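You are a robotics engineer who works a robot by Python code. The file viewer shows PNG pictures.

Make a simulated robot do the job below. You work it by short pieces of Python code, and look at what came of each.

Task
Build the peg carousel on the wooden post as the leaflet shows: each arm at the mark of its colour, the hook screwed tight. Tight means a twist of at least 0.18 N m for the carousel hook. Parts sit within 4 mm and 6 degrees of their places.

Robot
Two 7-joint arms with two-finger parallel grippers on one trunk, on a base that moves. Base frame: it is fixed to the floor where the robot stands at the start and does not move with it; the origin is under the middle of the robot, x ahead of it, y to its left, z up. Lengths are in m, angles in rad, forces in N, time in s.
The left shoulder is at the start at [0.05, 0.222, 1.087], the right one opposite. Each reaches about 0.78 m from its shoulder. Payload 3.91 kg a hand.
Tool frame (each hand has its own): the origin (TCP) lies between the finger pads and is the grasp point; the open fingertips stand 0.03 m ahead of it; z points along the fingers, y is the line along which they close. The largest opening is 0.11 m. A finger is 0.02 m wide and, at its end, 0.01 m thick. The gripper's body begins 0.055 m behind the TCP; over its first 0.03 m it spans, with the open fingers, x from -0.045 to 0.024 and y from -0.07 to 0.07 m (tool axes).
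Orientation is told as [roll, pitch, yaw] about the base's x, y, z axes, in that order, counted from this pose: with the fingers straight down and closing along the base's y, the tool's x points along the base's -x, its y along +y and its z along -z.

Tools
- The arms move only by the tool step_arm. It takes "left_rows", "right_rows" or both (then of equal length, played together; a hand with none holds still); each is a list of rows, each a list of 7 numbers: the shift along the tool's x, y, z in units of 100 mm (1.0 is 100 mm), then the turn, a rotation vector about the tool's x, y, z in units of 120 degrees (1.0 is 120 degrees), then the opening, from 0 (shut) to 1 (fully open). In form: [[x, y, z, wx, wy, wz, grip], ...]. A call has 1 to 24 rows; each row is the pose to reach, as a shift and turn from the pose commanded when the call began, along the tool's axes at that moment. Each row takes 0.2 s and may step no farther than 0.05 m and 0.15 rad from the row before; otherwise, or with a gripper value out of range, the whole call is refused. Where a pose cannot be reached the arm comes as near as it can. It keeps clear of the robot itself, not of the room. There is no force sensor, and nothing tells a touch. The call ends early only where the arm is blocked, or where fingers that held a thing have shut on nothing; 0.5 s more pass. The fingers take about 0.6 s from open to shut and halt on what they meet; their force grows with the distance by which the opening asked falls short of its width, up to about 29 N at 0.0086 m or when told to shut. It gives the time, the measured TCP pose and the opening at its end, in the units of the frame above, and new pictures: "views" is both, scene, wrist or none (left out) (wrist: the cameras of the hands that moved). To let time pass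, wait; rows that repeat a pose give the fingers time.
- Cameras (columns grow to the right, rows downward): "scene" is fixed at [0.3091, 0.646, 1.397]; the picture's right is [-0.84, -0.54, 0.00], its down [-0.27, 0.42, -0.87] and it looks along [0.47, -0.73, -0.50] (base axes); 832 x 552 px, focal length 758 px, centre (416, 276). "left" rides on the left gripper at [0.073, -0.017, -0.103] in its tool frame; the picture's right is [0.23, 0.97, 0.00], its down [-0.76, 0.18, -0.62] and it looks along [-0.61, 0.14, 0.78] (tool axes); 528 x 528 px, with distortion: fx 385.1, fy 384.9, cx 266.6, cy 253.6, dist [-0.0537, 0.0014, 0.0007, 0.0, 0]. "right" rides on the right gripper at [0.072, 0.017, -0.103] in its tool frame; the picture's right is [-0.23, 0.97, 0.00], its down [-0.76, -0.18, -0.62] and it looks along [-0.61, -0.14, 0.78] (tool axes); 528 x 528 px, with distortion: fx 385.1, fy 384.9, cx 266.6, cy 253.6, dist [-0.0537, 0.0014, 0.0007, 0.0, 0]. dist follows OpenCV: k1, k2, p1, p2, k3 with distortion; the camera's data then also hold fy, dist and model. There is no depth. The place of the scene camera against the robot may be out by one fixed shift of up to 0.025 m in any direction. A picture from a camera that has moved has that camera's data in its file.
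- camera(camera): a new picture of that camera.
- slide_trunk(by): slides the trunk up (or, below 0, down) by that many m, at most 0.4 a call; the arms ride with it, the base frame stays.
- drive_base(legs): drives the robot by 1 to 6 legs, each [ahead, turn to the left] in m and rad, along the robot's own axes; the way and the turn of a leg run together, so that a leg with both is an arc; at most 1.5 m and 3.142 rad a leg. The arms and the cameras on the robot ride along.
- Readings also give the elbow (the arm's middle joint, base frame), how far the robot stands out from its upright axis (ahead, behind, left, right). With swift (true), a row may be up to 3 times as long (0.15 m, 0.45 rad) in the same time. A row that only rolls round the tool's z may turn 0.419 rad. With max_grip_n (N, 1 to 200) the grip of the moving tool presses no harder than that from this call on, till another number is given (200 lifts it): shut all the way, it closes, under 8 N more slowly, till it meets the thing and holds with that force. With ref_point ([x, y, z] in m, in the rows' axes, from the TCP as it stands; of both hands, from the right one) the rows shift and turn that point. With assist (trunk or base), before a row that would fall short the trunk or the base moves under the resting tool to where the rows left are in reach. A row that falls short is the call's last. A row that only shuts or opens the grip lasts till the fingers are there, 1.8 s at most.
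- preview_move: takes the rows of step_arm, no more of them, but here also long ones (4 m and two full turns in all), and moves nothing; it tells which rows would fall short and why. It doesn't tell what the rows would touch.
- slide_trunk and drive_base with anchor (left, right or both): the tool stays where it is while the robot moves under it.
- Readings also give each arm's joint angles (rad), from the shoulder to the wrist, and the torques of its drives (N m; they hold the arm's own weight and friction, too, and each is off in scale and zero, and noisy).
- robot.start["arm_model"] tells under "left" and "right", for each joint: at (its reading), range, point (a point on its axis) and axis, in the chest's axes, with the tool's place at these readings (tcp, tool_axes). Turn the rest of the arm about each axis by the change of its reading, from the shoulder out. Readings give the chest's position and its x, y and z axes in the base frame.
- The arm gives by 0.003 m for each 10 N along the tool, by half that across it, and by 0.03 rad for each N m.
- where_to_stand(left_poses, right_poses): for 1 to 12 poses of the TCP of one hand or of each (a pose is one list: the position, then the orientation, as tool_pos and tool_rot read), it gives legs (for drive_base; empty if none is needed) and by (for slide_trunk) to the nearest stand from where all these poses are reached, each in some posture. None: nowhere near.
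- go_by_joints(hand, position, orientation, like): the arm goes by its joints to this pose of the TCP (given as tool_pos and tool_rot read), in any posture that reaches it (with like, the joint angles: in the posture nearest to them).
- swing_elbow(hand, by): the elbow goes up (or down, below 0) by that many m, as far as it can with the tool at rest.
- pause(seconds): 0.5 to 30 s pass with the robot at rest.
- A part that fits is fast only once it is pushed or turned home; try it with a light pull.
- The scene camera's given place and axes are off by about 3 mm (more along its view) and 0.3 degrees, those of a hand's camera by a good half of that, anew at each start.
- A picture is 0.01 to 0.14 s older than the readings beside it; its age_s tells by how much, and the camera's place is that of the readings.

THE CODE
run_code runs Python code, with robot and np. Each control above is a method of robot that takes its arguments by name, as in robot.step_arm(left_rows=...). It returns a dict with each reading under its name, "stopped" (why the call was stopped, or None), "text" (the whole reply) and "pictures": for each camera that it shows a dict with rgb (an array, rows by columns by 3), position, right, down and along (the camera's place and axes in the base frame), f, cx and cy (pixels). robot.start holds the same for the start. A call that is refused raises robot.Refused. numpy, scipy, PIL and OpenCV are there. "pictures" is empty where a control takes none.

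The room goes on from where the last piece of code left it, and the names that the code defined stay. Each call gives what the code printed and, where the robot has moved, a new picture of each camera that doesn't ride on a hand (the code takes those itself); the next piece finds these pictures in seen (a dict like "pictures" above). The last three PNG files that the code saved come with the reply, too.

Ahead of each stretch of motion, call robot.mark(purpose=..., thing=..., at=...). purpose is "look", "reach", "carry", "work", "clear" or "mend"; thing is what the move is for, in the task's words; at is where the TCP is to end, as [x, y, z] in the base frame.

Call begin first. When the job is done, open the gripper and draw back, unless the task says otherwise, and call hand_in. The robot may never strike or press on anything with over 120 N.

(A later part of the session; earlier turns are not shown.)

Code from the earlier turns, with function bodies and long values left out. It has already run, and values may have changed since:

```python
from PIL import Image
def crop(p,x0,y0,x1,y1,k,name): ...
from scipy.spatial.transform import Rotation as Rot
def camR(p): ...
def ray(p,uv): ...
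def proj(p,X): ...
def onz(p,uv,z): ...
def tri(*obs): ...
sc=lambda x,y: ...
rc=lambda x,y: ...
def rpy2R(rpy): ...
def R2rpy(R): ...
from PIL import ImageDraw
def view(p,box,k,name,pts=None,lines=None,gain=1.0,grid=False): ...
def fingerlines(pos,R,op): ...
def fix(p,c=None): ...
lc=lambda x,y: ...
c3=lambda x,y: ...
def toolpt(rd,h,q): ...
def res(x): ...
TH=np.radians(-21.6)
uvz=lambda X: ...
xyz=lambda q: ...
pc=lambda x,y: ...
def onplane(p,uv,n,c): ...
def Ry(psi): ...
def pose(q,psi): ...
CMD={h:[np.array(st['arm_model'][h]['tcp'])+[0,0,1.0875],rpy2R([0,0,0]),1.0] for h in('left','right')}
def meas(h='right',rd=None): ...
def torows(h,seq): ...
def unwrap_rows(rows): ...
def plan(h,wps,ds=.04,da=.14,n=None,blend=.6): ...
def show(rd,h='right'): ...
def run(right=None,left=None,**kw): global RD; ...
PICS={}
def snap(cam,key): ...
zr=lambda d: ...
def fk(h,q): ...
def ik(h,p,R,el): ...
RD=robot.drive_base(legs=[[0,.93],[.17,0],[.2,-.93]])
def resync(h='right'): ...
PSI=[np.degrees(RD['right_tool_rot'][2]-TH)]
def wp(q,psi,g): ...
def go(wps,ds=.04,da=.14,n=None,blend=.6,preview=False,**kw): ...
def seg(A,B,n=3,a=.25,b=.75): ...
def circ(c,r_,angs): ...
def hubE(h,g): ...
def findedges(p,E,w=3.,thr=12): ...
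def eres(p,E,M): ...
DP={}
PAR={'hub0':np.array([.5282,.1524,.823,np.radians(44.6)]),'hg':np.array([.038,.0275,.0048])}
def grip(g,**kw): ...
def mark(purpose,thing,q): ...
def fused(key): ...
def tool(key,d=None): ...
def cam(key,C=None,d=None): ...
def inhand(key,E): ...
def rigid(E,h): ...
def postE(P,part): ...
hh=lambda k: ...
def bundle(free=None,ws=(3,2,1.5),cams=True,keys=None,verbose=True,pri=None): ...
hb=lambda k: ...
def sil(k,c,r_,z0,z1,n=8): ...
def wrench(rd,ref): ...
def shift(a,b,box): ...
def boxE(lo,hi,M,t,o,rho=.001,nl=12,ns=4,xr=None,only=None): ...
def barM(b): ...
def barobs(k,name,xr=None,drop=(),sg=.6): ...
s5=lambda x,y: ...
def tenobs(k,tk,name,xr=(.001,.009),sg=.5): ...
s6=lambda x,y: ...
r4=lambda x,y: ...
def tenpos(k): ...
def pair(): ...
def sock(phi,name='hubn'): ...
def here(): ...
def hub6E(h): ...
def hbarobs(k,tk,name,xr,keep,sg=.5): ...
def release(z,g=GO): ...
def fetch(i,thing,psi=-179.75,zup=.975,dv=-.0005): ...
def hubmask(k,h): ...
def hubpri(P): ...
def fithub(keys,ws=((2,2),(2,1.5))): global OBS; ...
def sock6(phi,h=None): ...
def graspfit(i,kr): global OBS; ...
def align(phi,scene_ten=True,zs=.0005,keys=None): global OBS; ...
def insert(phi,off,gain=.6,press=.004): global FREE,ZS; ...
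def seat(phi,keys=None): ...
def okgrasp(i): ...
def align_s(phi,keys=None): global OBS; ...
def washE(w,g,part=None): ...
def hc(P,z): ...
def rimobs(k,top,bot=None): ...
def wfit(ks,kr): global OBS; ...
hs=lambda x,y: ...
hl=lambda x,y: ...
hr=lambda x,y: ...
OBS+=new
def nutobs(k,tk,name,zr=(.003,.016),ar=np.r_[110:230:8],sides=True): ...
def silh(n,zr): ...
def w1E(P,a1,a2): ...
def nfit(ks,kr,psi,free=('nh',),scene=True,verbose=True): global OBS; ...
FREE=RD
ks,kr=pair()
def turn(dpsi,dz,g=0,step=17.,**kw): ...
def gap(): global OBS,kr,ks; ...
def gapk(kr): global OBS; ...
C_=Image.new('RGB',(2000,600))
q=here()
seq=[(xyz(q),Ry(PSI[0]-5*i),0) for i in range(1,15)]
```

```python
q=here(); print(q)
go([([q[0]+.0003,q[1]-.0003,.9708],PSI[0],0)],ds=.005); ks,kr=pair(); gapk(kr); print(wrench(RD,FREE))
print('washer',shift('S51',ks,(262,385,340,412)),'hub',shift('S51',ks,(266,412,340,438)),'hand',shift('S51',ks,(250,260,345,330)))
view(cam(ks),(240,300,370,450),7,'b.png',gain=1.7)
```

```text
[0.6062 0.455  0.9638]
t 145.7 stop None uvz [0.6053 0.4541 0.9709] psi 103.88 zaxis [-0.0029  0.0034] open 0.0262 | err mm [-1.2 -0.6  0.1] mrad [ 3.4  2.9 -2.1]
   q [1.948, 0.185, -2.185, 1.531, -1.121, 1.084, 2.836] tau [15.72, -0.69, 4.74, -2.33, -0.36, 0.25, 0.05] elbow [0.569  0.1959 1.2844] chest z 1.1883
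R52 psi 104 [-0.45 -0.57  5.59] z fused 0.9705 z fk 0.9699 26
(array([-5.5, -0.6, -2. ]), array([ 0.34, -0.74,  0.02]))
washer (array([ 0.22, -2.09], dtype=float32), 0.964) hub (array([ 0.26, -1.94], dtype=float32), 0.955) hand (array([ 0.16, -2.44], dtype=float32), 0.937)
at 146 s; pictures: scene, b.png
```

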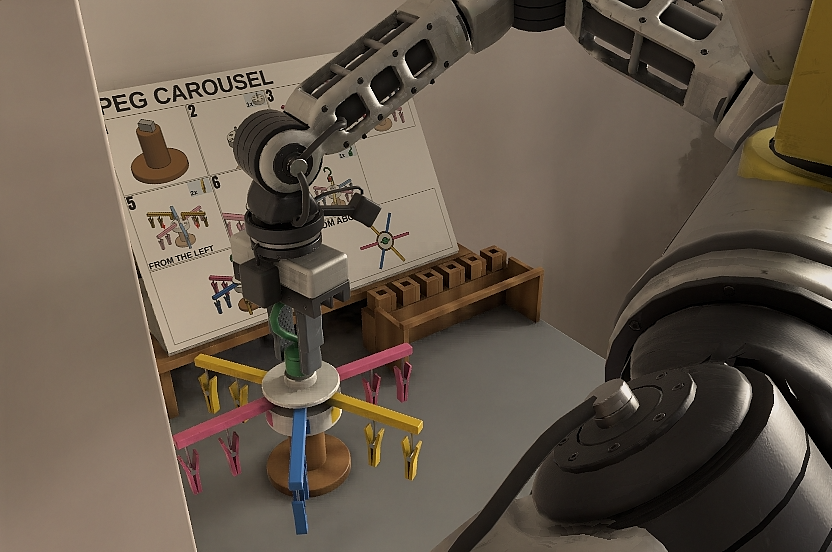

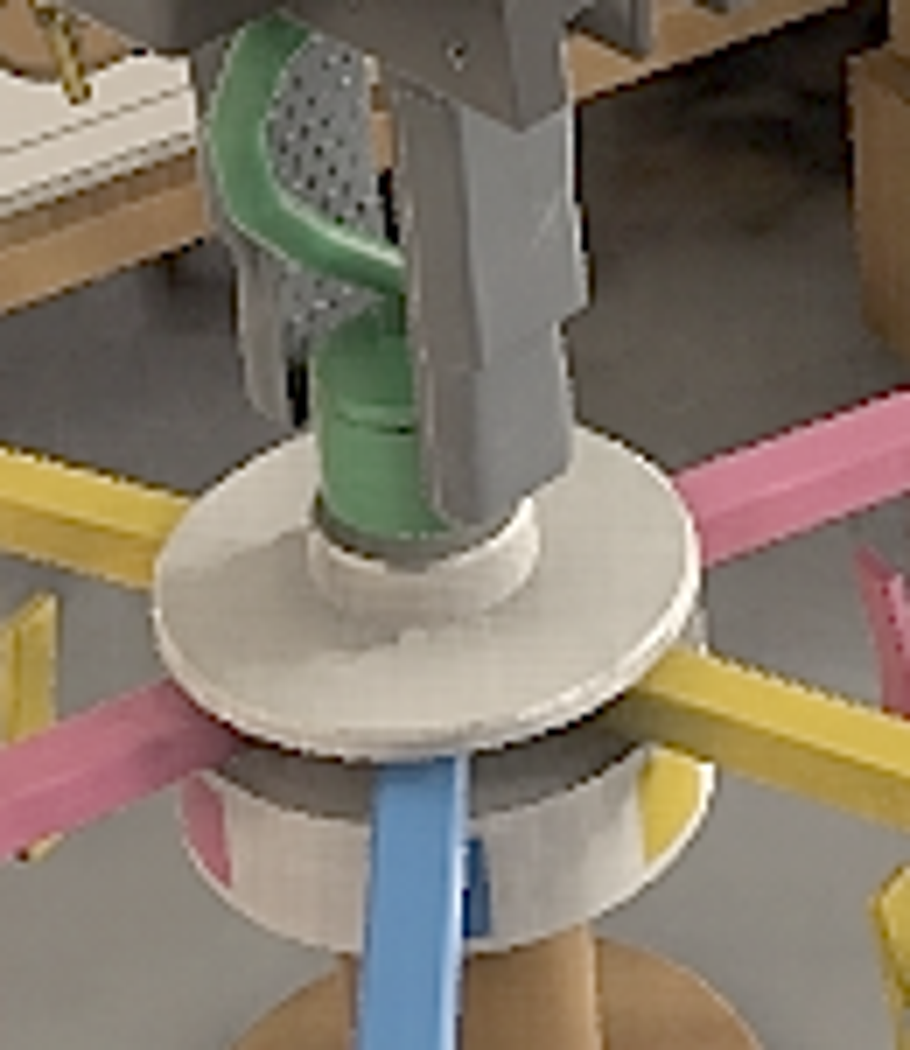

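```python
G3=.068/.11
def regrip(back,z):
    q=here(); P_=xyz([q[0],q[1],z]); R_=Ry(PSI[0]); n=int(np.ceil(back/22.5))
    seq=[(P_,R_,0),(P_,R_,G3)]
    for i in range(1,n+1): seq.append((P_,Ry(PSI[0]+back*i/n),G3 if i<n else .058/.11))
    run(right=seq); PSI[0]+=back
    assert not RD['stopped']
    grip(0)
regrip(330,.9670)
ks,kr=pair(); gapk(kr); KA=(ks,kr)
assert .024<RD['right_opening']<.028
turn(-150,-.0018,step=17); ks,kr=pair(); gapk(kr); print(wrench(RD,FREE))
A=view(cam(KA[1]),(140,40,400,300),3,'a.png');B=view(cam(kr),(140,40,400,300),3,'a.png')
C_=Image.new('RGB',(1560,780));C_.paste(A,(0,0));C_.paste(B,(780,0));C_.save('a.png')
def strip(keys):
    C_=Image.new('RGB',(500*len(keys),700))
    for i,k in enumerate(keys): C_.paste(view(cam(k),(275,335,325,405),10,'b.png',gain=1.7,pts=xyz(circ([.6061,.4543,.9296],.0138,np.r_[90:220:16])[:,:3])),(500*i,0))
    C_.save('b.png')
strip(['S51',KA[0],ks])
```

```text
t 149.8 stop None uvz [0.6061 0.4567 0.9659] psi 74.08 zaxis [-0.0015 -0.0016] open 0.0581 | err mm [-0.4  2.  -1.1] mrad [-1.6  1.5  1.4]
   q [1.669, 0.302, -1.801, 1.525, -1.464, 1.375, -2.84] tau [14.48, -1.8, 4.98, -0.66, 0.04, 0.19, 0.06] elbow [0.5922 0.1695 1.2082] chest z 1.188
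t 150.6 stop None uvz [0.6061 0.4567 0.9658] psi 74.08 zaxis [-0.0018 -0.0026] open 0.0265 | err mm [-0.4  2.  -1.2] mrad [-2.6  1.8  1.4]
   q [1.669, 0.302, -1.801, 1.525, -1.464, 1.375, -2.838] tau [14.5, -1.98, 5.22, -0.32, 0.02, 0.14, -0.01] elbow [0.5922 0.1695 1.2082] chest z 1.188
R53 psi 74 [-1.04 -0.03  5.51] z fused 0.9662 z fk 0.9681 22
t 152.9 stop None uvz [0.6055 0.4543 0.9662] psi -76.32 zaxis [-0.0039 -0.0009] open 0.0265 | err mm [-1.  -0.4  1. ] mrad [-1.   3.9 -5.6]
   q [1.754, 0.279, -1.922, 1.525, -1.37, 1.285, -0.23] tau [13.41, -2.73, 5.08, -1.51, -0.12, -0.63, 0.09] elbow [0.5895 0.1752 1.2333] chest z 1.1882
R54 psi -76 [-0.5   1.09  4.99] z fused 0.9668 z fk 0.9670 26
(array([-3.4, -5.7,  3.7]), array([ 0.4 , -0.63,  0.06]))
at 153 s; pictures: scene, a.png, b.png
```

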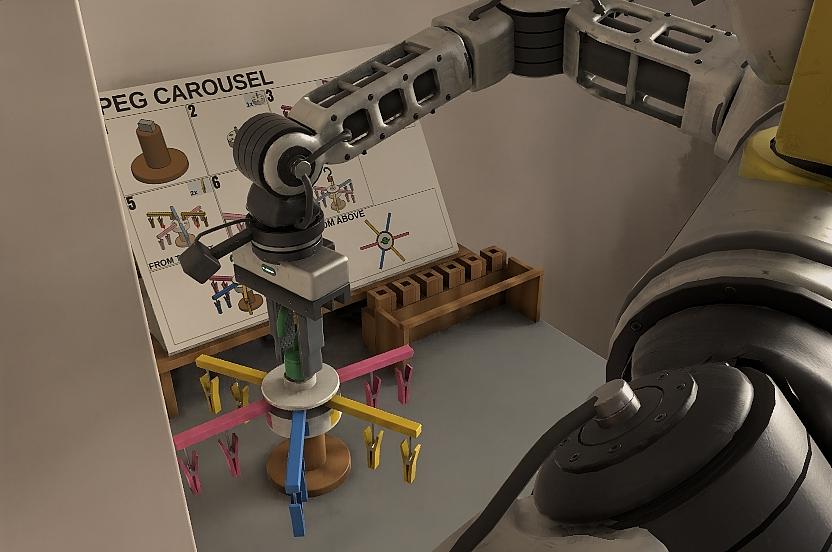

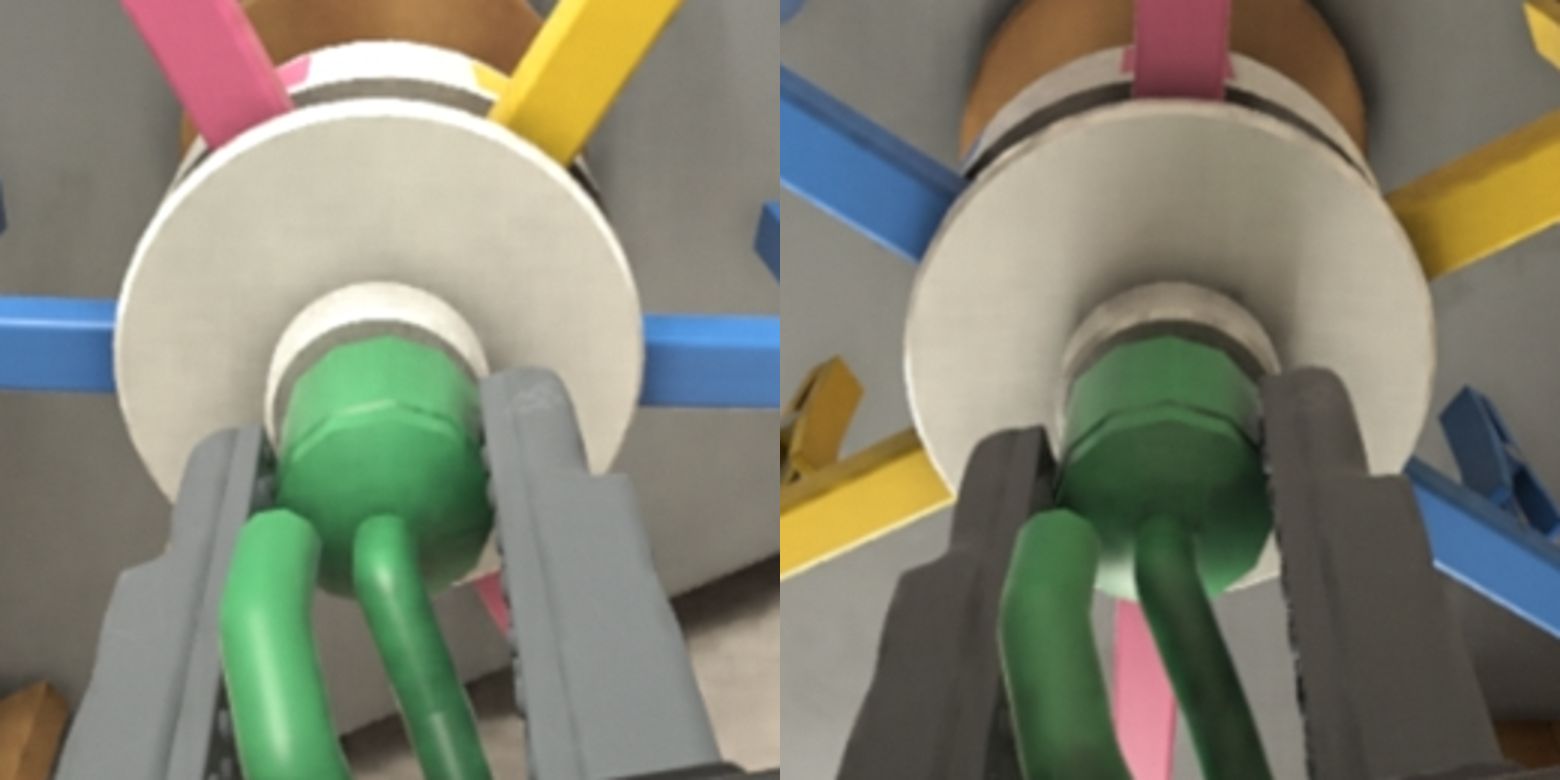

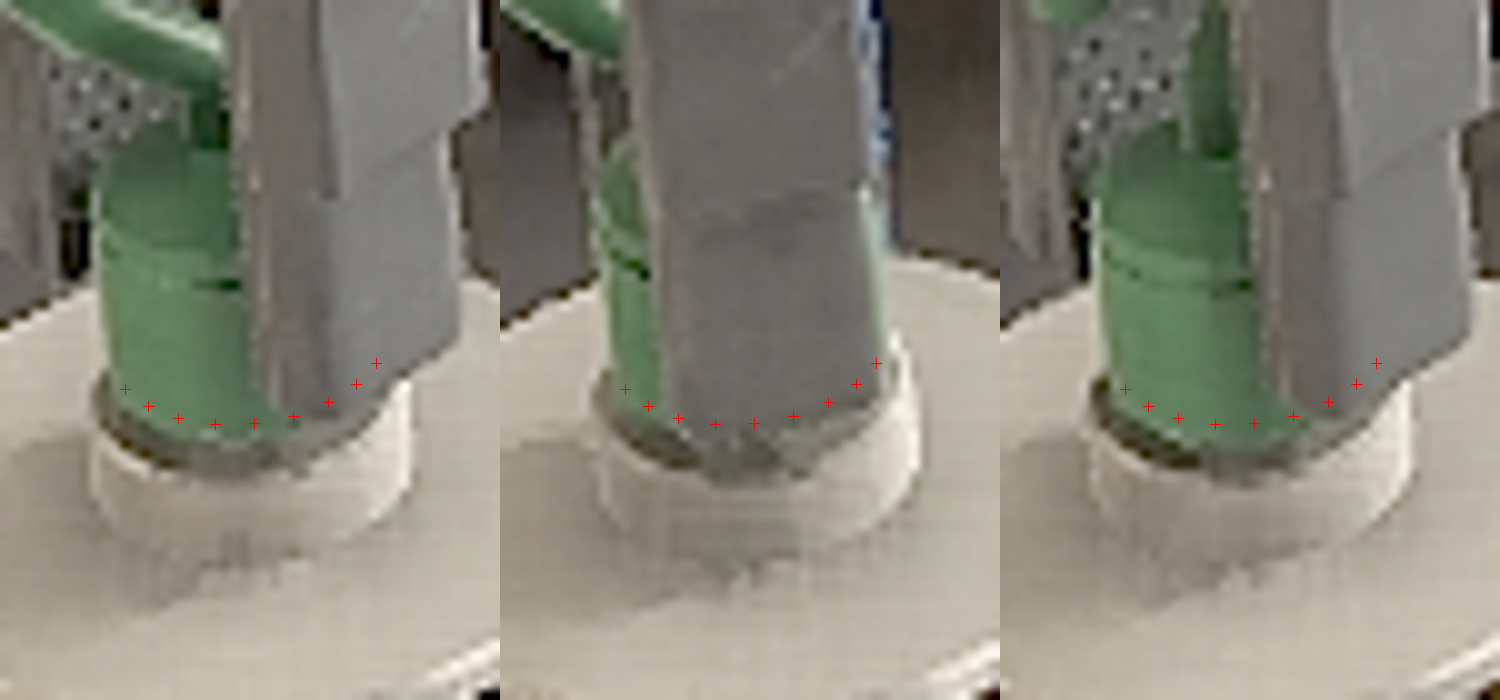

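```python
turn(-180,-.0007,step=20); ks,kr=pair(); gapk(kr); print(wrench(RD,FREE)); K1=ks
assert abs(RD['right_joint torques'][6])<.2
regrip(210,.9660)
KA=pair(); gapk(KA[1])
assert .024<RD['right_opening']<.028
view(cam(KA[1]),(140,40,400,300),3,'a.png')
strip(['S49',K1,KA[0]])
```

```text
t 155.2 stop None uvz [0.6043 0.4552 0.9661] psi 103.76 zaxis [-0.0068  0.0066] open 0.0265 | err mm [-2.2  0.5  1.6] mrad [ 6.6  6.8 -4.1]
   q [1.93, 0.192, -2.171, 1.529, -1.141, 1.089, 2.845] tau [13.11, -1.2, 3.32, -2.04, -0.16, 0.11, 0.03] elbow [0.5741 0.1943 1.2822] chest z 1.1879
R55 psi 104 [-0.79 -0.26  4.14] z fused 0.9665 z fk 0.9666 26
(array([-6.5, -1.8,  4.4]), array([ 0.41, -1.14, -0.  ]))
t 158.2 stop None uvz [0.6055 0.454  0.966 ] psi -45.61 zaxis [0. 0.] open 0.0578 | err mm [-1.  -0.7  0. ] mrad [0.  0.  6.8]
   q [1.737, 0.286, -1.897, 1.529, -1.395, 1.3, -0.759] tau [13.99, -0.81, 5.14, -1.0, 0.1, 0.21, -0.04] elbow [0.5926 0.1757 1.2261] chest z 1.1883
t 158.7 stop None uvz [0.6056 0.4537 0.966 ] psi -45.95 zaxis [0.     0.0014] open 0.0264 | err mm [-0.9 -1.   0. ] mrad [ 1.4 -0.   0.8]
   q [1.735, 0.286, -1.897, 1.529, -1.393, 1.3, -0.754] tau [14.59, -0.94, 5.41, -0.56, 0.03, 0.18, 0.05] elbow [0.591  0.1754 1.2272] chest z 1.1883
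R56 psi -46 [-0.94  0.69  3.99] z fused 0.9657 z fk 0.9665 22
at 159 s; pictures: scene, a.png, b.png
```

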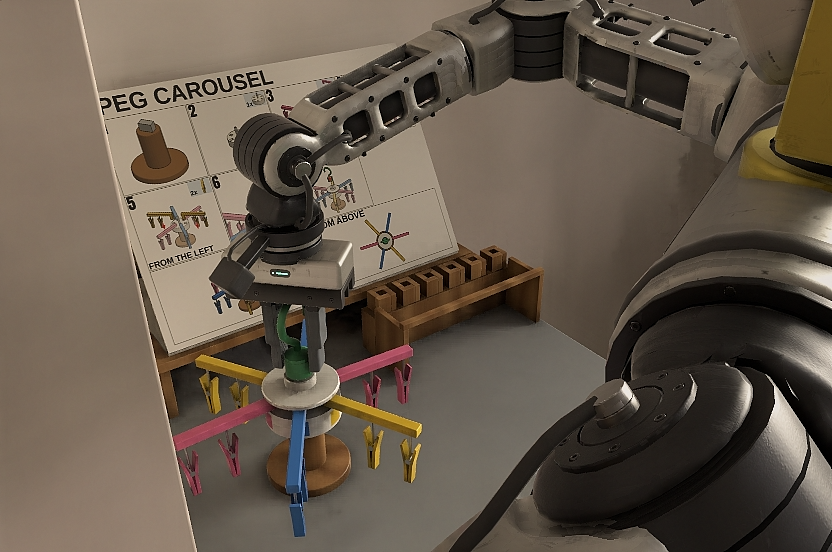

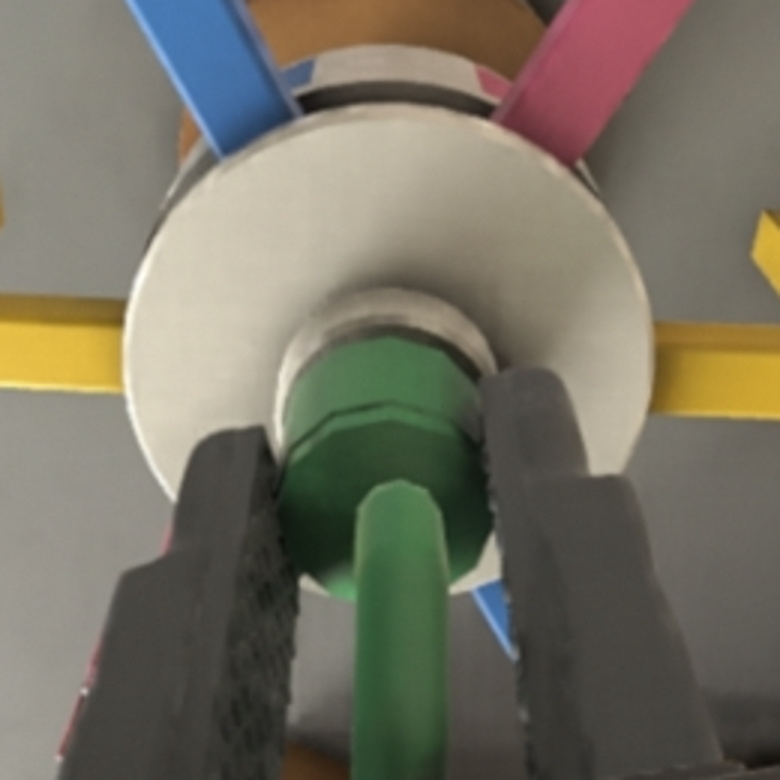

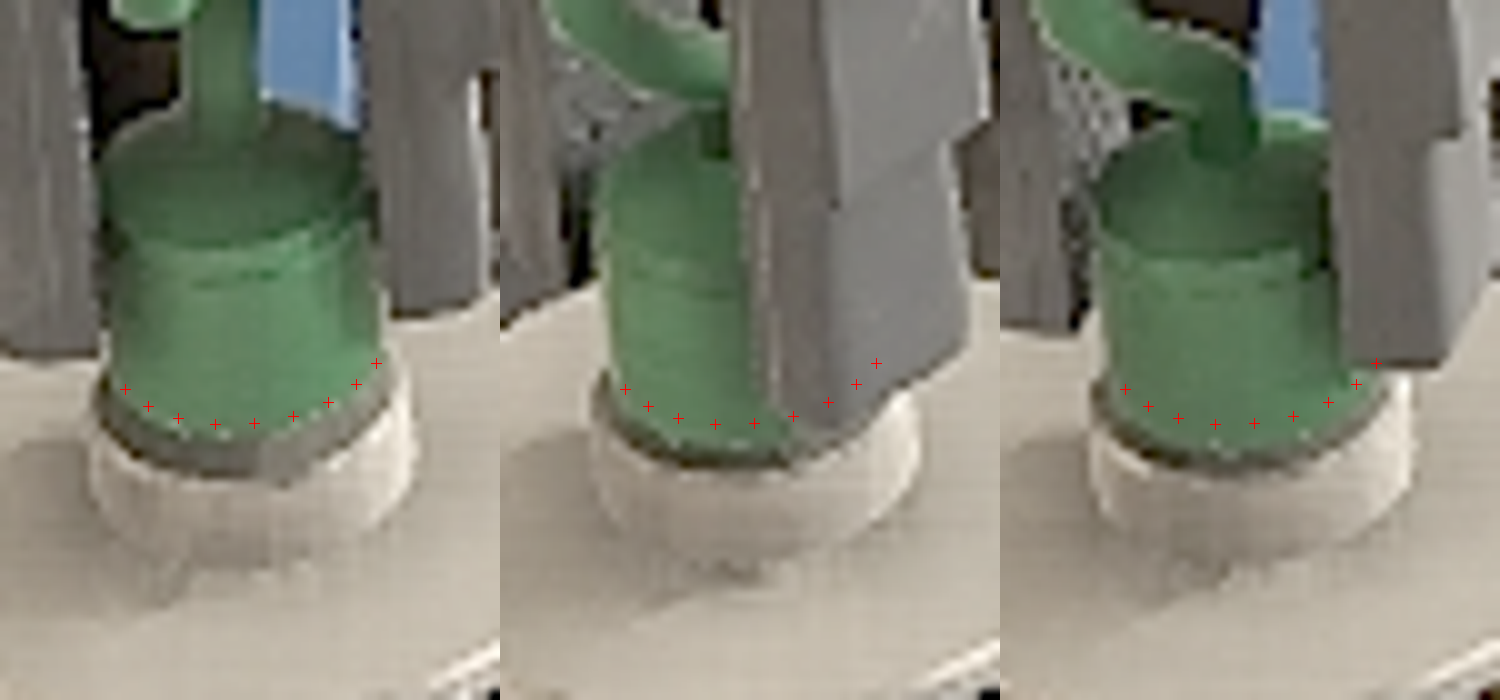

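```python
turn(-210,-.0022,step=19.2,max_grip_n=14); ks,kr=pair(); gapk(kr); print(wrench(RD,FREE)); K1=(ks,kr)
def ringpos(kr):
    a=PICS[kr]['rgb'].astype(float); g=(a[:,:,1]-a[:,:,0])/(a[:,:,1]+a[:,:,0]+1)
    m=g[255:285,190:340]>.09; return round(float(190+(m.sum(0)*np.arange(150)).sum()/m.sum()),2), round(float(190+np.mean([np.argmax(r_) for r_ in m])),2), round(float(339-np.mean([np.argmax(r_[::-1]) for r_ in m])),2)
print(ringpos(KA[1]),ringpos(kr))
assert abs(RD['right_joint torques'][6])<.17 and abs(ringpos(KA[1])[0]-ringpos(kr)[0])<2
regrip(330,.9650)
KA=pair(); gapk(KA[1]); print(ringpos(KA[1]))
view(cam(KA[1]),(140,40,400,300),3,'a.png')
strip(['S56',K1[0],KA[0]])
```

```text
t 161.4 stop None uvz [0.6052 0.4554 0.965 ] psi 103.70 zaxis [-0.0061 -0.0005] open 0.0268 | err mm [-1.3  0.7  1.2] mrad [-0.5  6.1 -5.1]
   q [1.923, 0.19, -2.168, 1.522, -1.143, 1.096, 2.845] tau [13.26, 0.12, 3.45, -2.34, -0.47, 0.03, 0.04] elbow [0.5741 0.1973 1.2804] chest z 1.1886
R57 psi 104 [-0.57  0.06  3.61] z fused 0.9653 z fk 0.9659 26
(array([-7.5, -0.5,  3.7]), array([ 0.09, -1.  ,  0.01]))
(273.06, 258.13, 288.0) (273.08, 257.63, 288.53)
t 165.5 stop None uvz [0.6054 0.4551 0.9653] psi 74.25 zaxis [-0.0041  0.0001] open 0.0582 | err mm [-1.1  0.4  0.3] mrad [0.1 4.1 4.4]
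   q [1.665, 0.3, -1.81, 1.522, -1.466, 1.367, -2.843] tau [14.37, -2.23, 5.07, -0.37, -0.02, 0.13, 0.04] elbow [0.5964 0.1726 1.2138] chest z 1.1883
t 167.5 stop None uvz [0.6049 0.4552 0.9653] psi 74.25 zaxis [-0.0041  0.0001] open 0.027 | err mm [-1.6  0.5  0.3] mrad [0.1 4.1 4.4]
   q [1.665, 0.3, -1.81, 1.522, -1.464, 1.367, -2.843] tau [14.43, -1.79, 5.29, -0.5, -0.15, 0.2, 0.01] elbow [0.5964 0.1726 1.2138] chest z 1.1883
R58 psi 74 [-0.86 -0.43  2.72] z fused 0.9653 z fk 0.9641 22
(230.09, 214.03, 246.1)
at 168 s; pictures: scene, a.png, b.png
```

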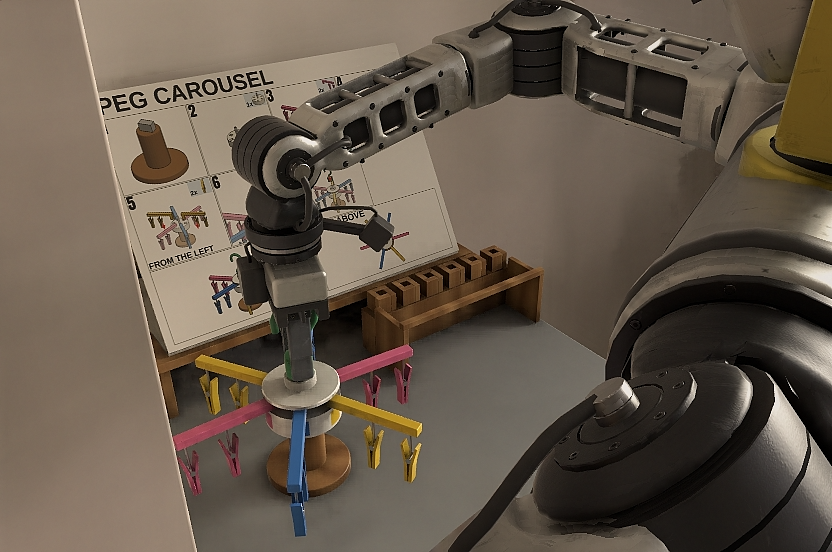

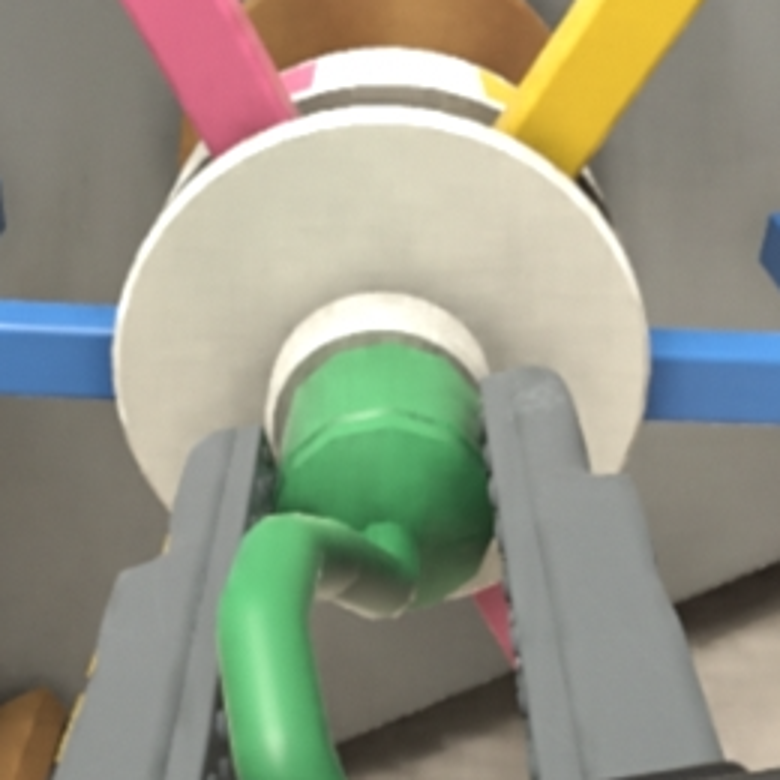

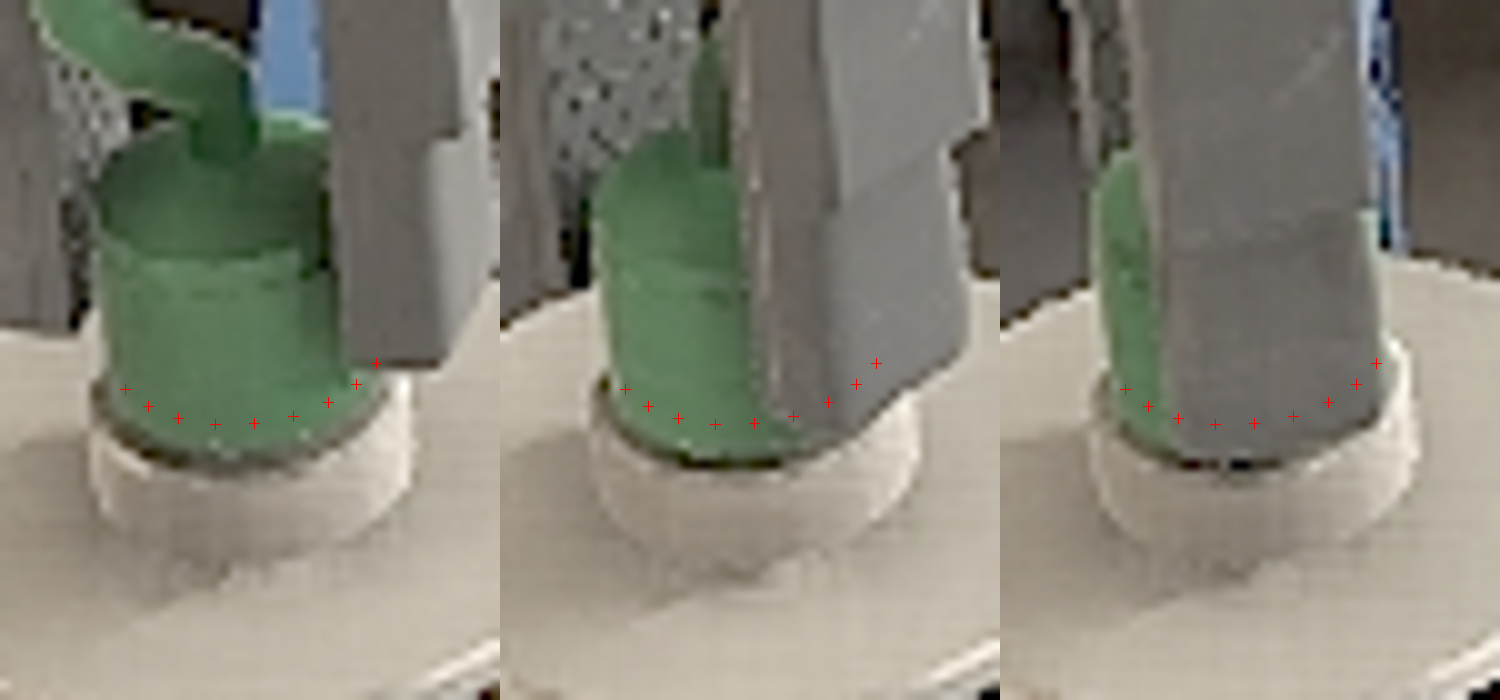

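```python
import io,contextlib
def rundown(ref,lim=-256,stepdeg=22):
    global ks,kr
    r0=ringpos(ref); first=True
    while PSI[0]>lim+1:
        d=min(stepdeg,PSI[0]-lim)
        with contextlib.redirect_stdout(io.StringIO()): turn(-d,-.0014*d/360-(.0008 if first else 0),step=11.1)
        first=False; ks,kr=pair(); r_=ringpos(kr); p,R=meas()
        ye=Rot.from_matrix(R@CMD['right'][1].T).as_rotvec()[2]
        print(kr,'psi',PSI[0],'tau7',RD['right_joint torques'][6],'yaw err mrad %.1f'%(ye*1e3),'open',RD['right_opening'],'ring %.2f'%(r_[0]-r0[0]),'z',p[2],RD['stopped'])
        if RD['stopped'] or abs(RD['right_joint torques'][6])>.17 or abs(r_[0]-r0[0])>2.5: return True
    return False
hit=rundown(KA[1]); gapk(kr)
view(cam(kr),(140,40,400,300),3,'a.png')
strip(['S56','S57',ks])
```

```text
R59 psi 52 tau7 0.03 yaw err mrad -1.6 open 0.0269 ring -0.79 z 0.9636 None
R60 psi 30 tau7 0.01 yaw err mrad -0.6 open 0.0269 ring -1.50 z 0.9635 None
R61 psi 8 tau7 0.03 yaw err mrad 0.4 open 0.0269 ring -1.41 z 0.9634 None
R62 psi -14 tau7 0.03 yaw err mrad -1.7 open 0.0269 ring 10.06 z 0.9633 None
R62 psi -14 [-1.06  0.29  1.98] z fused 0.9634 z fk 0.9642 26
at 171 s; pictures: scene, a.png, b.png
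```

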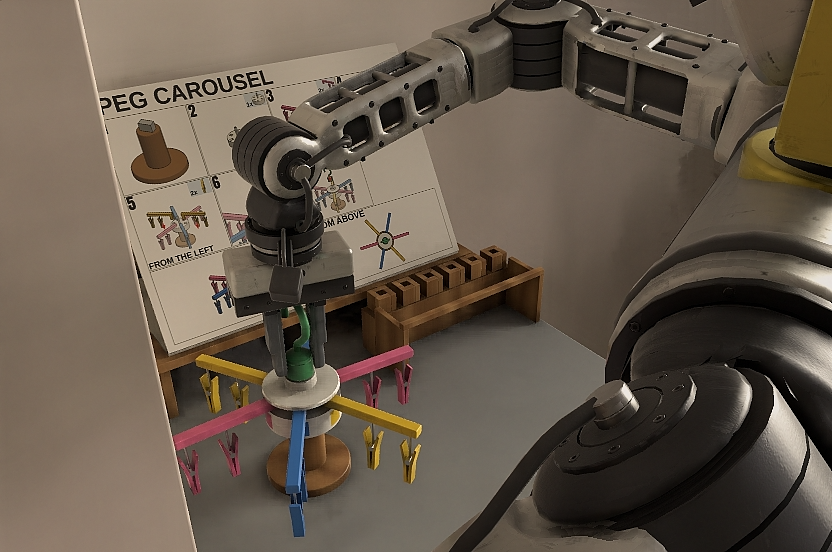

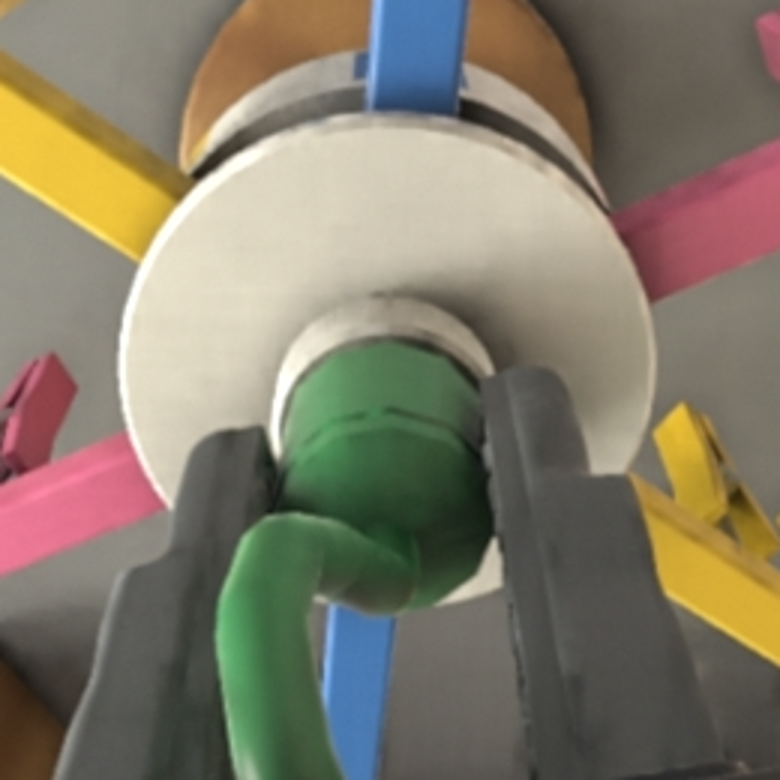

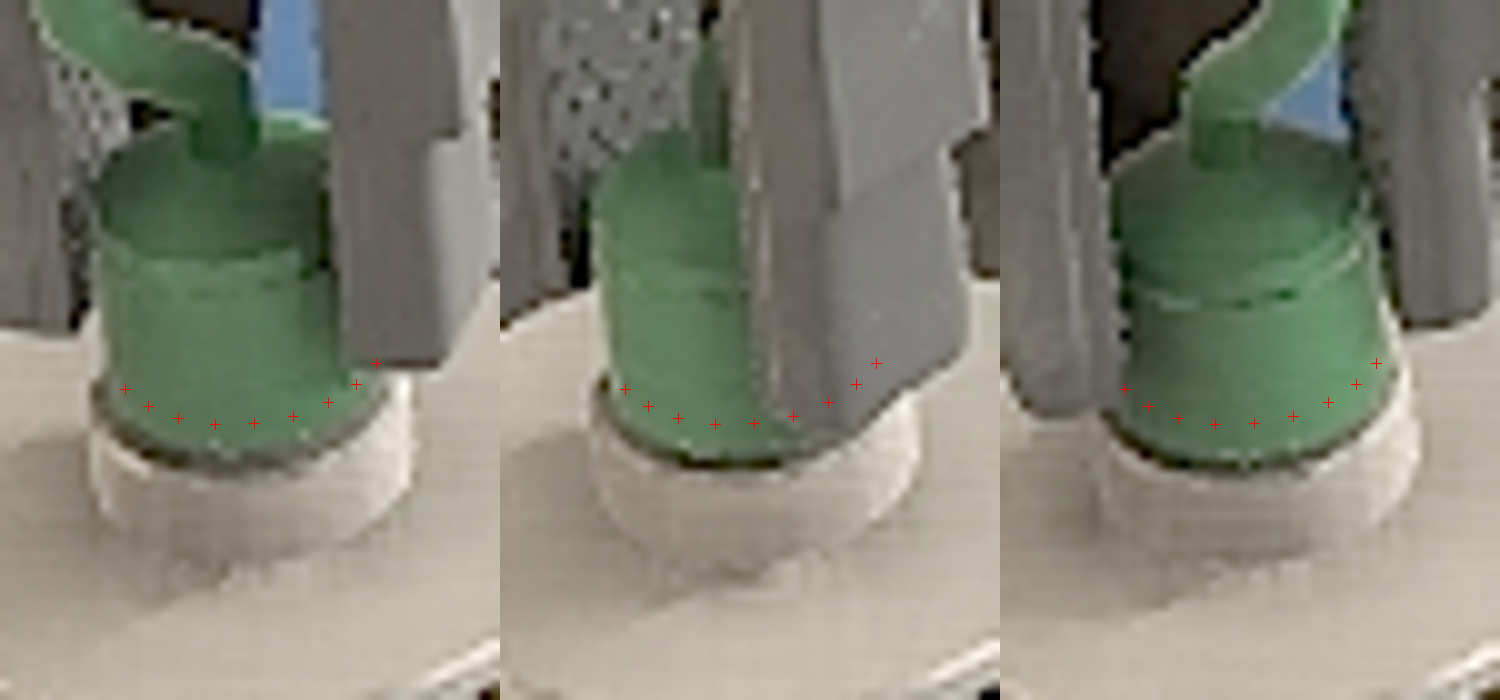

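```python
def ringpos(kr):
    a=PICS[kr]['rgb'].astype(float); g=(a[:,:,1]-np.maximum(a[:,:,0],a[:,:,2]))/(a[:,:,1]+a[:,:,0]+1)
    m=g[255:285,180:340]>.06; l_=180+np.median([np.argmax(r_) for r_ in m]); return (float(l_),)
print([ringpos('R%d'%n) for n in range(58,63)])
def rundown(ref,lim=-256,stepdeg=22,pre=0):
    global ks,kr
    r0=ringpos(ref)
    while PSI[0]>lim+1:
        d=min(stepdeg,PSI[0]-lim)
        with contextlib.redirect_stdout(io.StringIO()): turn(-d,-.0014*d/360-pre,step=11.1)
        pre=0; ks,kr=pair(); r_=ringpos(kr); p,R=meas()
        ye=Rot.from_matrix(R@CMD['right'][1].T).as_rotvec()[2]
        print(kr,'psi',PSI[0],'tau7',RD['right_joint torques'][6],'yaw err mrad %.1f'%(ye*1e3),'open',RD['right_opening'],'ring %.2f'%(r_[0]-r0[0]),'z',p[2],RD['stopped'])
        if RD['stopped'] or abs(RD['right_joint torques'][6])>.17 or abs(r_[0]-r0[0])>3.5: return True
    return False
hit=rundown('R62',pre=.0004); gapk(kr)
view(cam(kr),(140,40,400,300),3,'a.png')
strip(['S56','S62',ks])
```

```text
[(213.0,), (213.0,), (212.0,), (212.0,), (211.0,)]
R63 psi -36 tau7 0.03 yaw err mrad 0.3 open 0.0269 ring 1.00 z 0.9633 None
R64 psi -58 tau7 0.06 yaw err mrad 0.3 open 0.0269 ring 3.00 z 0.9632 None
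R65 psi -80 tau7 0.0 yaw err mrad -2.7 open 0.0269 ring 3.00 z 0.9632 None
R66 psi -102 tau7 0.01 yaw err mrad 0.2 open 0.0269 ring 2.00 z 0.9635 None
R67 psi -124 tau7 0.0 yaw err mrad 0.2 open 0.0269 ring 4.00 z 0.9634 None
R67 psi -124 [-1.25  0.39  2.37] z fused 0.9638 z fk 0.9632 26
at 174 s; pictures: scene, a.png, b.png
```

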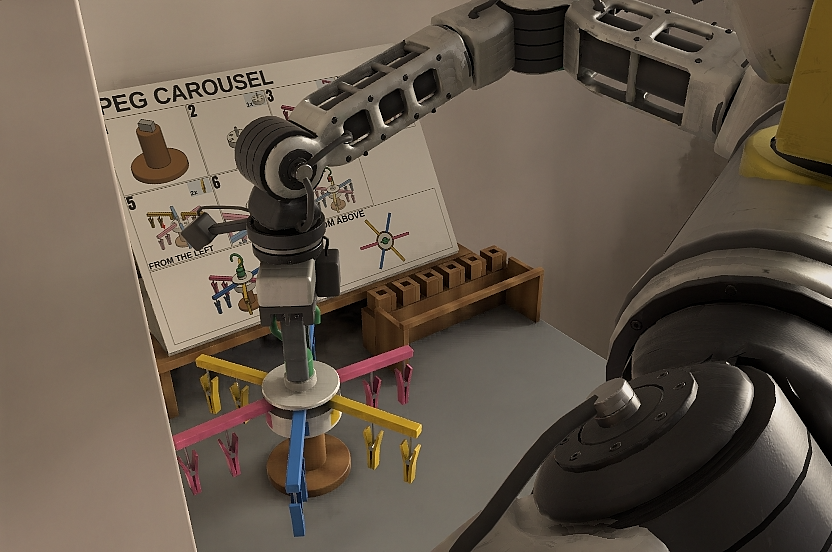

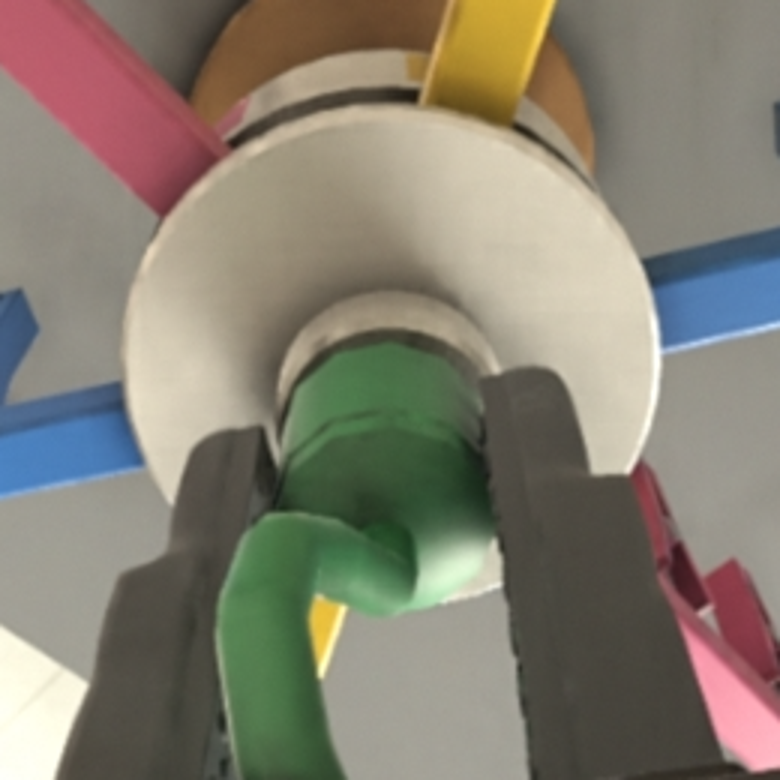

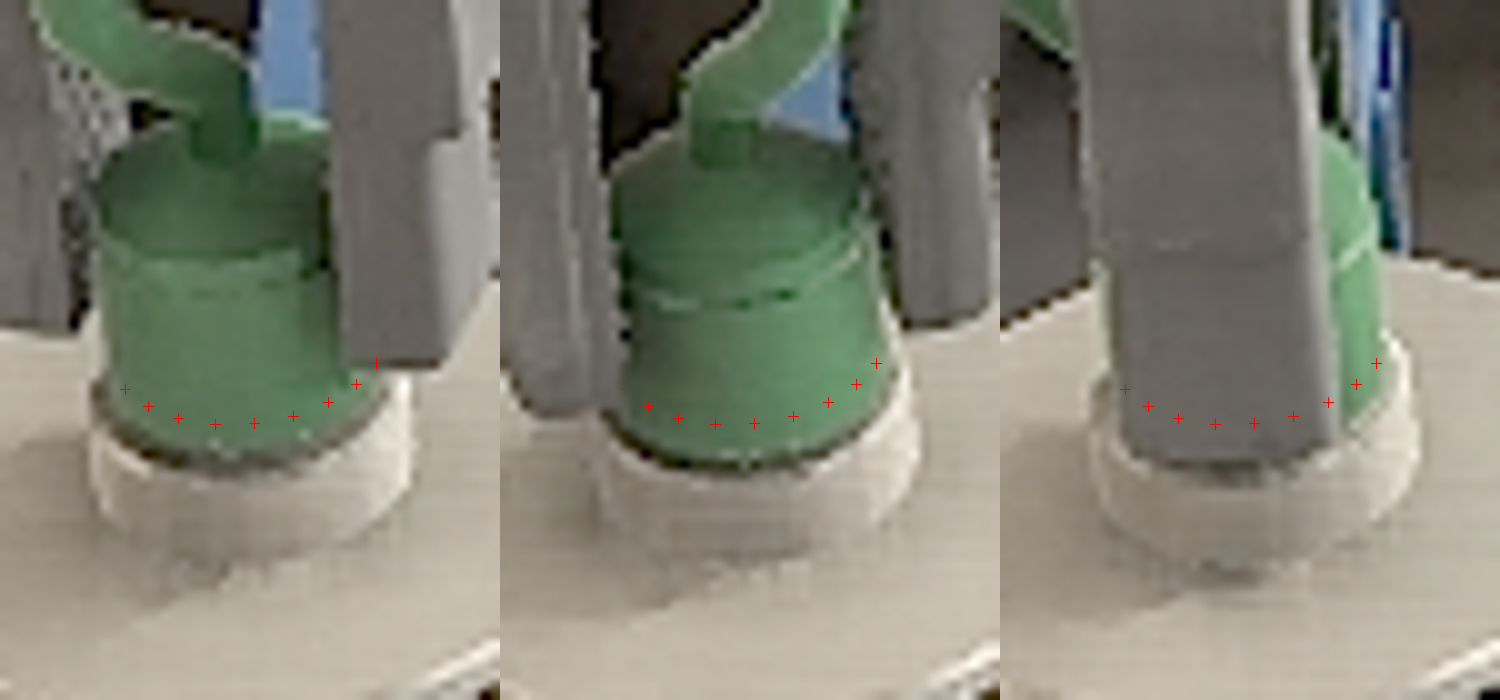

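```python
def rundown(r0,lim=-256,stepdeg=22,pre=0):
    global ks,kr
    while PSI[0]>lim+1:
        d=min(stepdeg,PSI[0]-lim)
        with contextlib.redirect_stdout(io.StringIO()): turn(-d,-.0013*d/360-pre,step=11.1)
        pre=0; ks,kr=pair(); r_=ringpos(kr); p,R=meas()
        ye=Rot.from_matrix(R@CMD['right'][1].T).as_rotvec()[2]
        print(kr,'psi',PSI[0],'tau7',RD['right_joint torques'][6],'yaw err mrad %.1f'%(ye*1e3),'open',RD['right_opening'],'ring %.2f'%(r_[0]-r0),'z',p[2],RD['stopped'])
        if RD['stopped'] or abs(RD['right_joint torques'][6])>.15 or r_[0]-r0<-4: return True
    return False
hit=rundown(213); gapk(kr); print(hit,here(),wrench(RD,FREE))
view(cam(kr),(140,40,400,300),3,'a.png')
strip(['S57','S62',ks])
```

```text
R68 psi -146 tau7 0.05 yaw err mrad -2.8 open 0.0269 ring 3.00 z 0.9634 None
R69 psi -168 tau7 0.02 yaw err mrad -5.0 open 0.0269 ring 3.00 z 0.9633 None
R70 psi -190 tau7 0.04 yaw err mrad -6.1 open 0.0269 ring 3.00 z 0.9638 None
R71 psi -212 tau7 0.03 yaw err mrad 4.9 open 0.0269 ring 3.00 z 0.9643 None
R72 psi -234 tau7 0.0 yaw err mrad 0.9 open 0.0269 ring 2.00 z 0.9642 None
R73 psi -256 tau7 0.03 yaw err mrad -1.2 open 0.0269 ring 2.00 z 0.9641 None
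R73 psi 104 [-0.41 -0.29  1.27] z fused 0.9633 z fk 0.9637 26
False [0.6065 0.4547 0.9626] (array([-8. , -1.8,  5.5]), array([ 0.27, -0.86,  0.  ]))
at 179 s; pictures: scene, a.png, b.png
```

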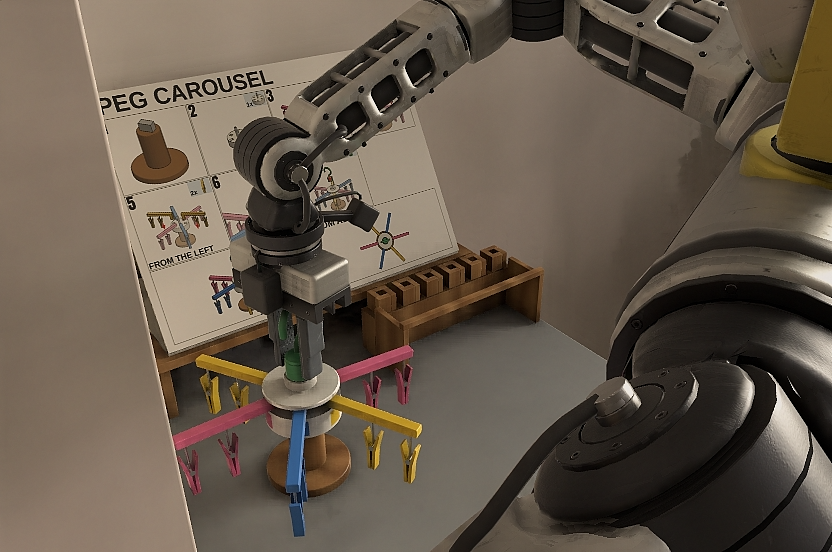

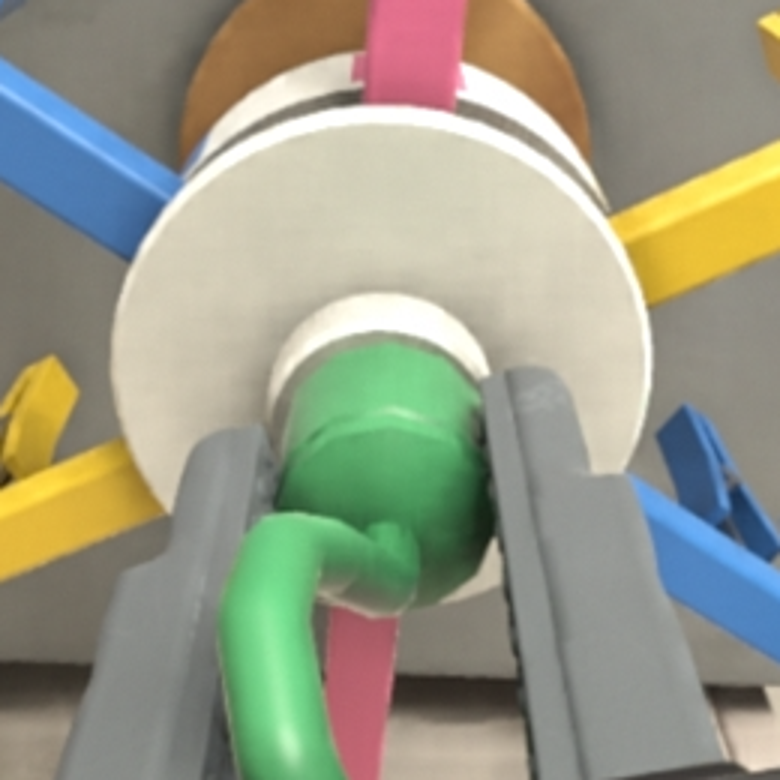

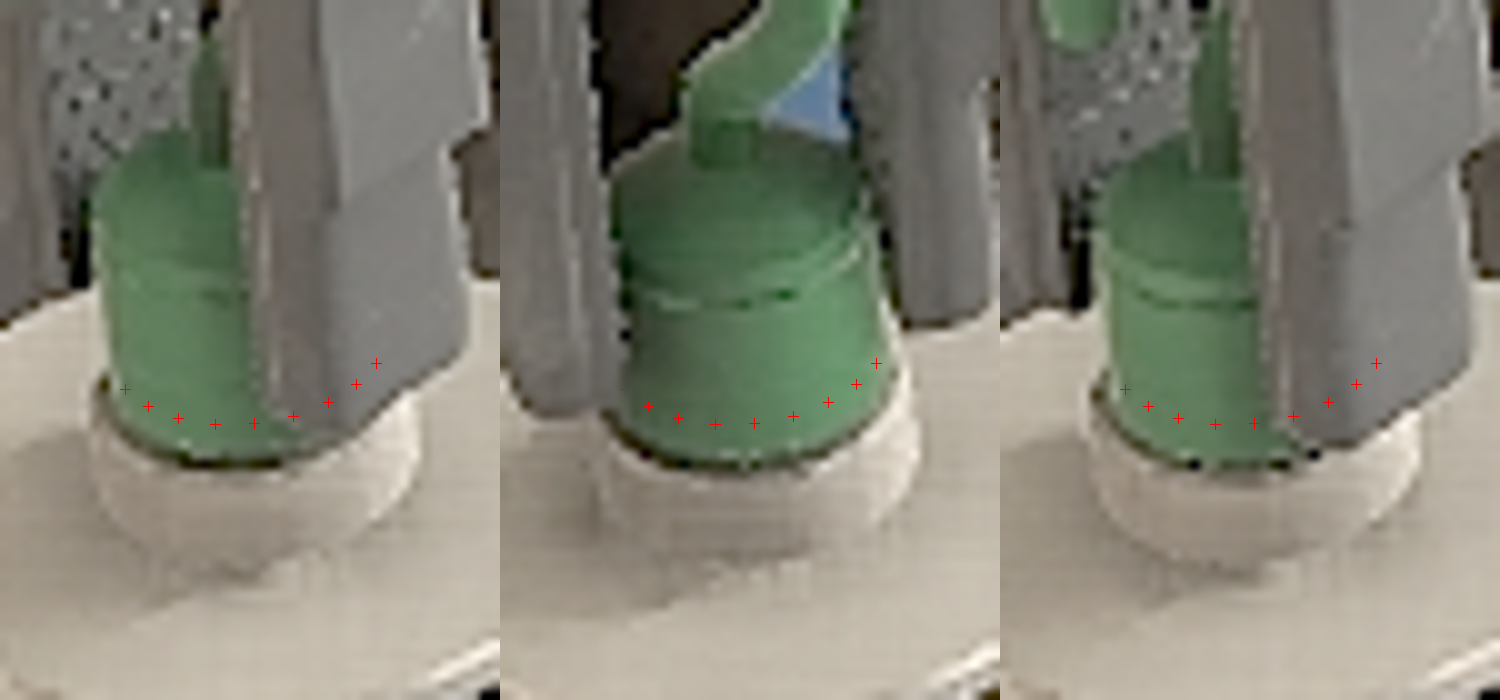

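```python
regrip(210,.9638)
KA=pair(); gapk(KA[1]); r0=ringpos(KA[1])[0]; print(r0)
assert .024<RD['right_opening']<.028
hit=rundown(r0-1,pre=.001); gapk(kr); print(hit,here(),wrench(RD,FREE))
A=view(cam(KA[1]),(140,40,400,300),3,'a.png');B=view(cam(kr),(140,40,400,300),3,'a.png')
C_=Image.new('RGB',(1560,780));C_.paste(A,(0,0));C_.paste(B,(780,0));C_.save('a.png')
strip(['S56',KA[0],ks])
```

```text
t 181.8 stop None uvz [0.6058 0.4544 0.9627] psi -45.72 zaxis [-0.0013  0.0071] open 0.0579 | err mm [-0.7 -0.3 -1.1] mrad [7.1 1.3 4.8]
   q [1.716, 0.291, -1.88, 1.527, -1.414, 1.309, -0.757] tau [14.39, -2.24, 4.99, -0.91, 0.06, 0.12, 0.05] elbow [0.5941 0.1729 1.2222] chest z 1.188
t 183.7 stop None uvz [0.6054 0.4543 0.9627] psi -45.72 zaxis [-0.0028  0.0057] open 0.0265 | err mm [-1.1 -0.4 -1.1] mrad [5.7 2.7 4.8]
   q [1.716, 0.291, -1.88, 1.527, -1.412, 1.309, -0.756] tau [14.5, -1.14, 5.07, -0.9, -0.17, -0.01, 0.03] elbow [0.5941 0.1729 1.2222] chest z 1.188
R74 psi -46 [-0.94  0.7   1.49] z fused 0.9634 z fk 0.9636 22
257.0
R75 psi -68 tau7 0.02 yaw err mrad -0.2 open 0.0264 ring 1.00 z 0.9633 None
R76 psi -90 tau7 0.02 yaw err mrad 0.8 open 0.0264 ring 1.00 z 0.9632 None
R77 psi -112 tau7 0.06 yaw err mrad -5.2 open 0.0264 ring 1.00 z 0.9632 None
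R78 psi -134 tau7 0.02 yaw err mrad -1.3 open 0.0264 ring 2.00 z 0.9631 None
R79 psi -156 tau7 0.07 yaw err mrad 2.7 open 0.0264 ring 1.00 z 0.9614 None
R80 psi -178 tau7 0.03 yaw err mrad 4.5 open 0.0264 ring 1.00 z 0.9614 None
R81 psi -200 tau7 -0.03 yaw err mrad -5.5 open 0.0264 ring 1.00 z 0.9613 None
R82 psi -222 tau7 0.04 yaw err mrad -0.5 open 0.0264 ring 1.00 z 0.9629 None
R83 psi -244 tau7 0.01 yaw err mrad 2.4 open 0.0264 ring 0.00 z 0.9628 None
R84 psi -256 tau7 0.08 yaw err mrad -0.1 open 0.0264 ring 1.00 z 0.9627 None
R84 psi 104 [-0.49 -0.04  1.41] z fused 0.9620 z fk 0.9631 26
False [0.6065 0.4547 0.962 ] (array([-6.9,  1. ,  2.1]), array([ 0.1 , -1.04,  0.05]))
at 191 s; pictures: scene, a.png, b.png
```

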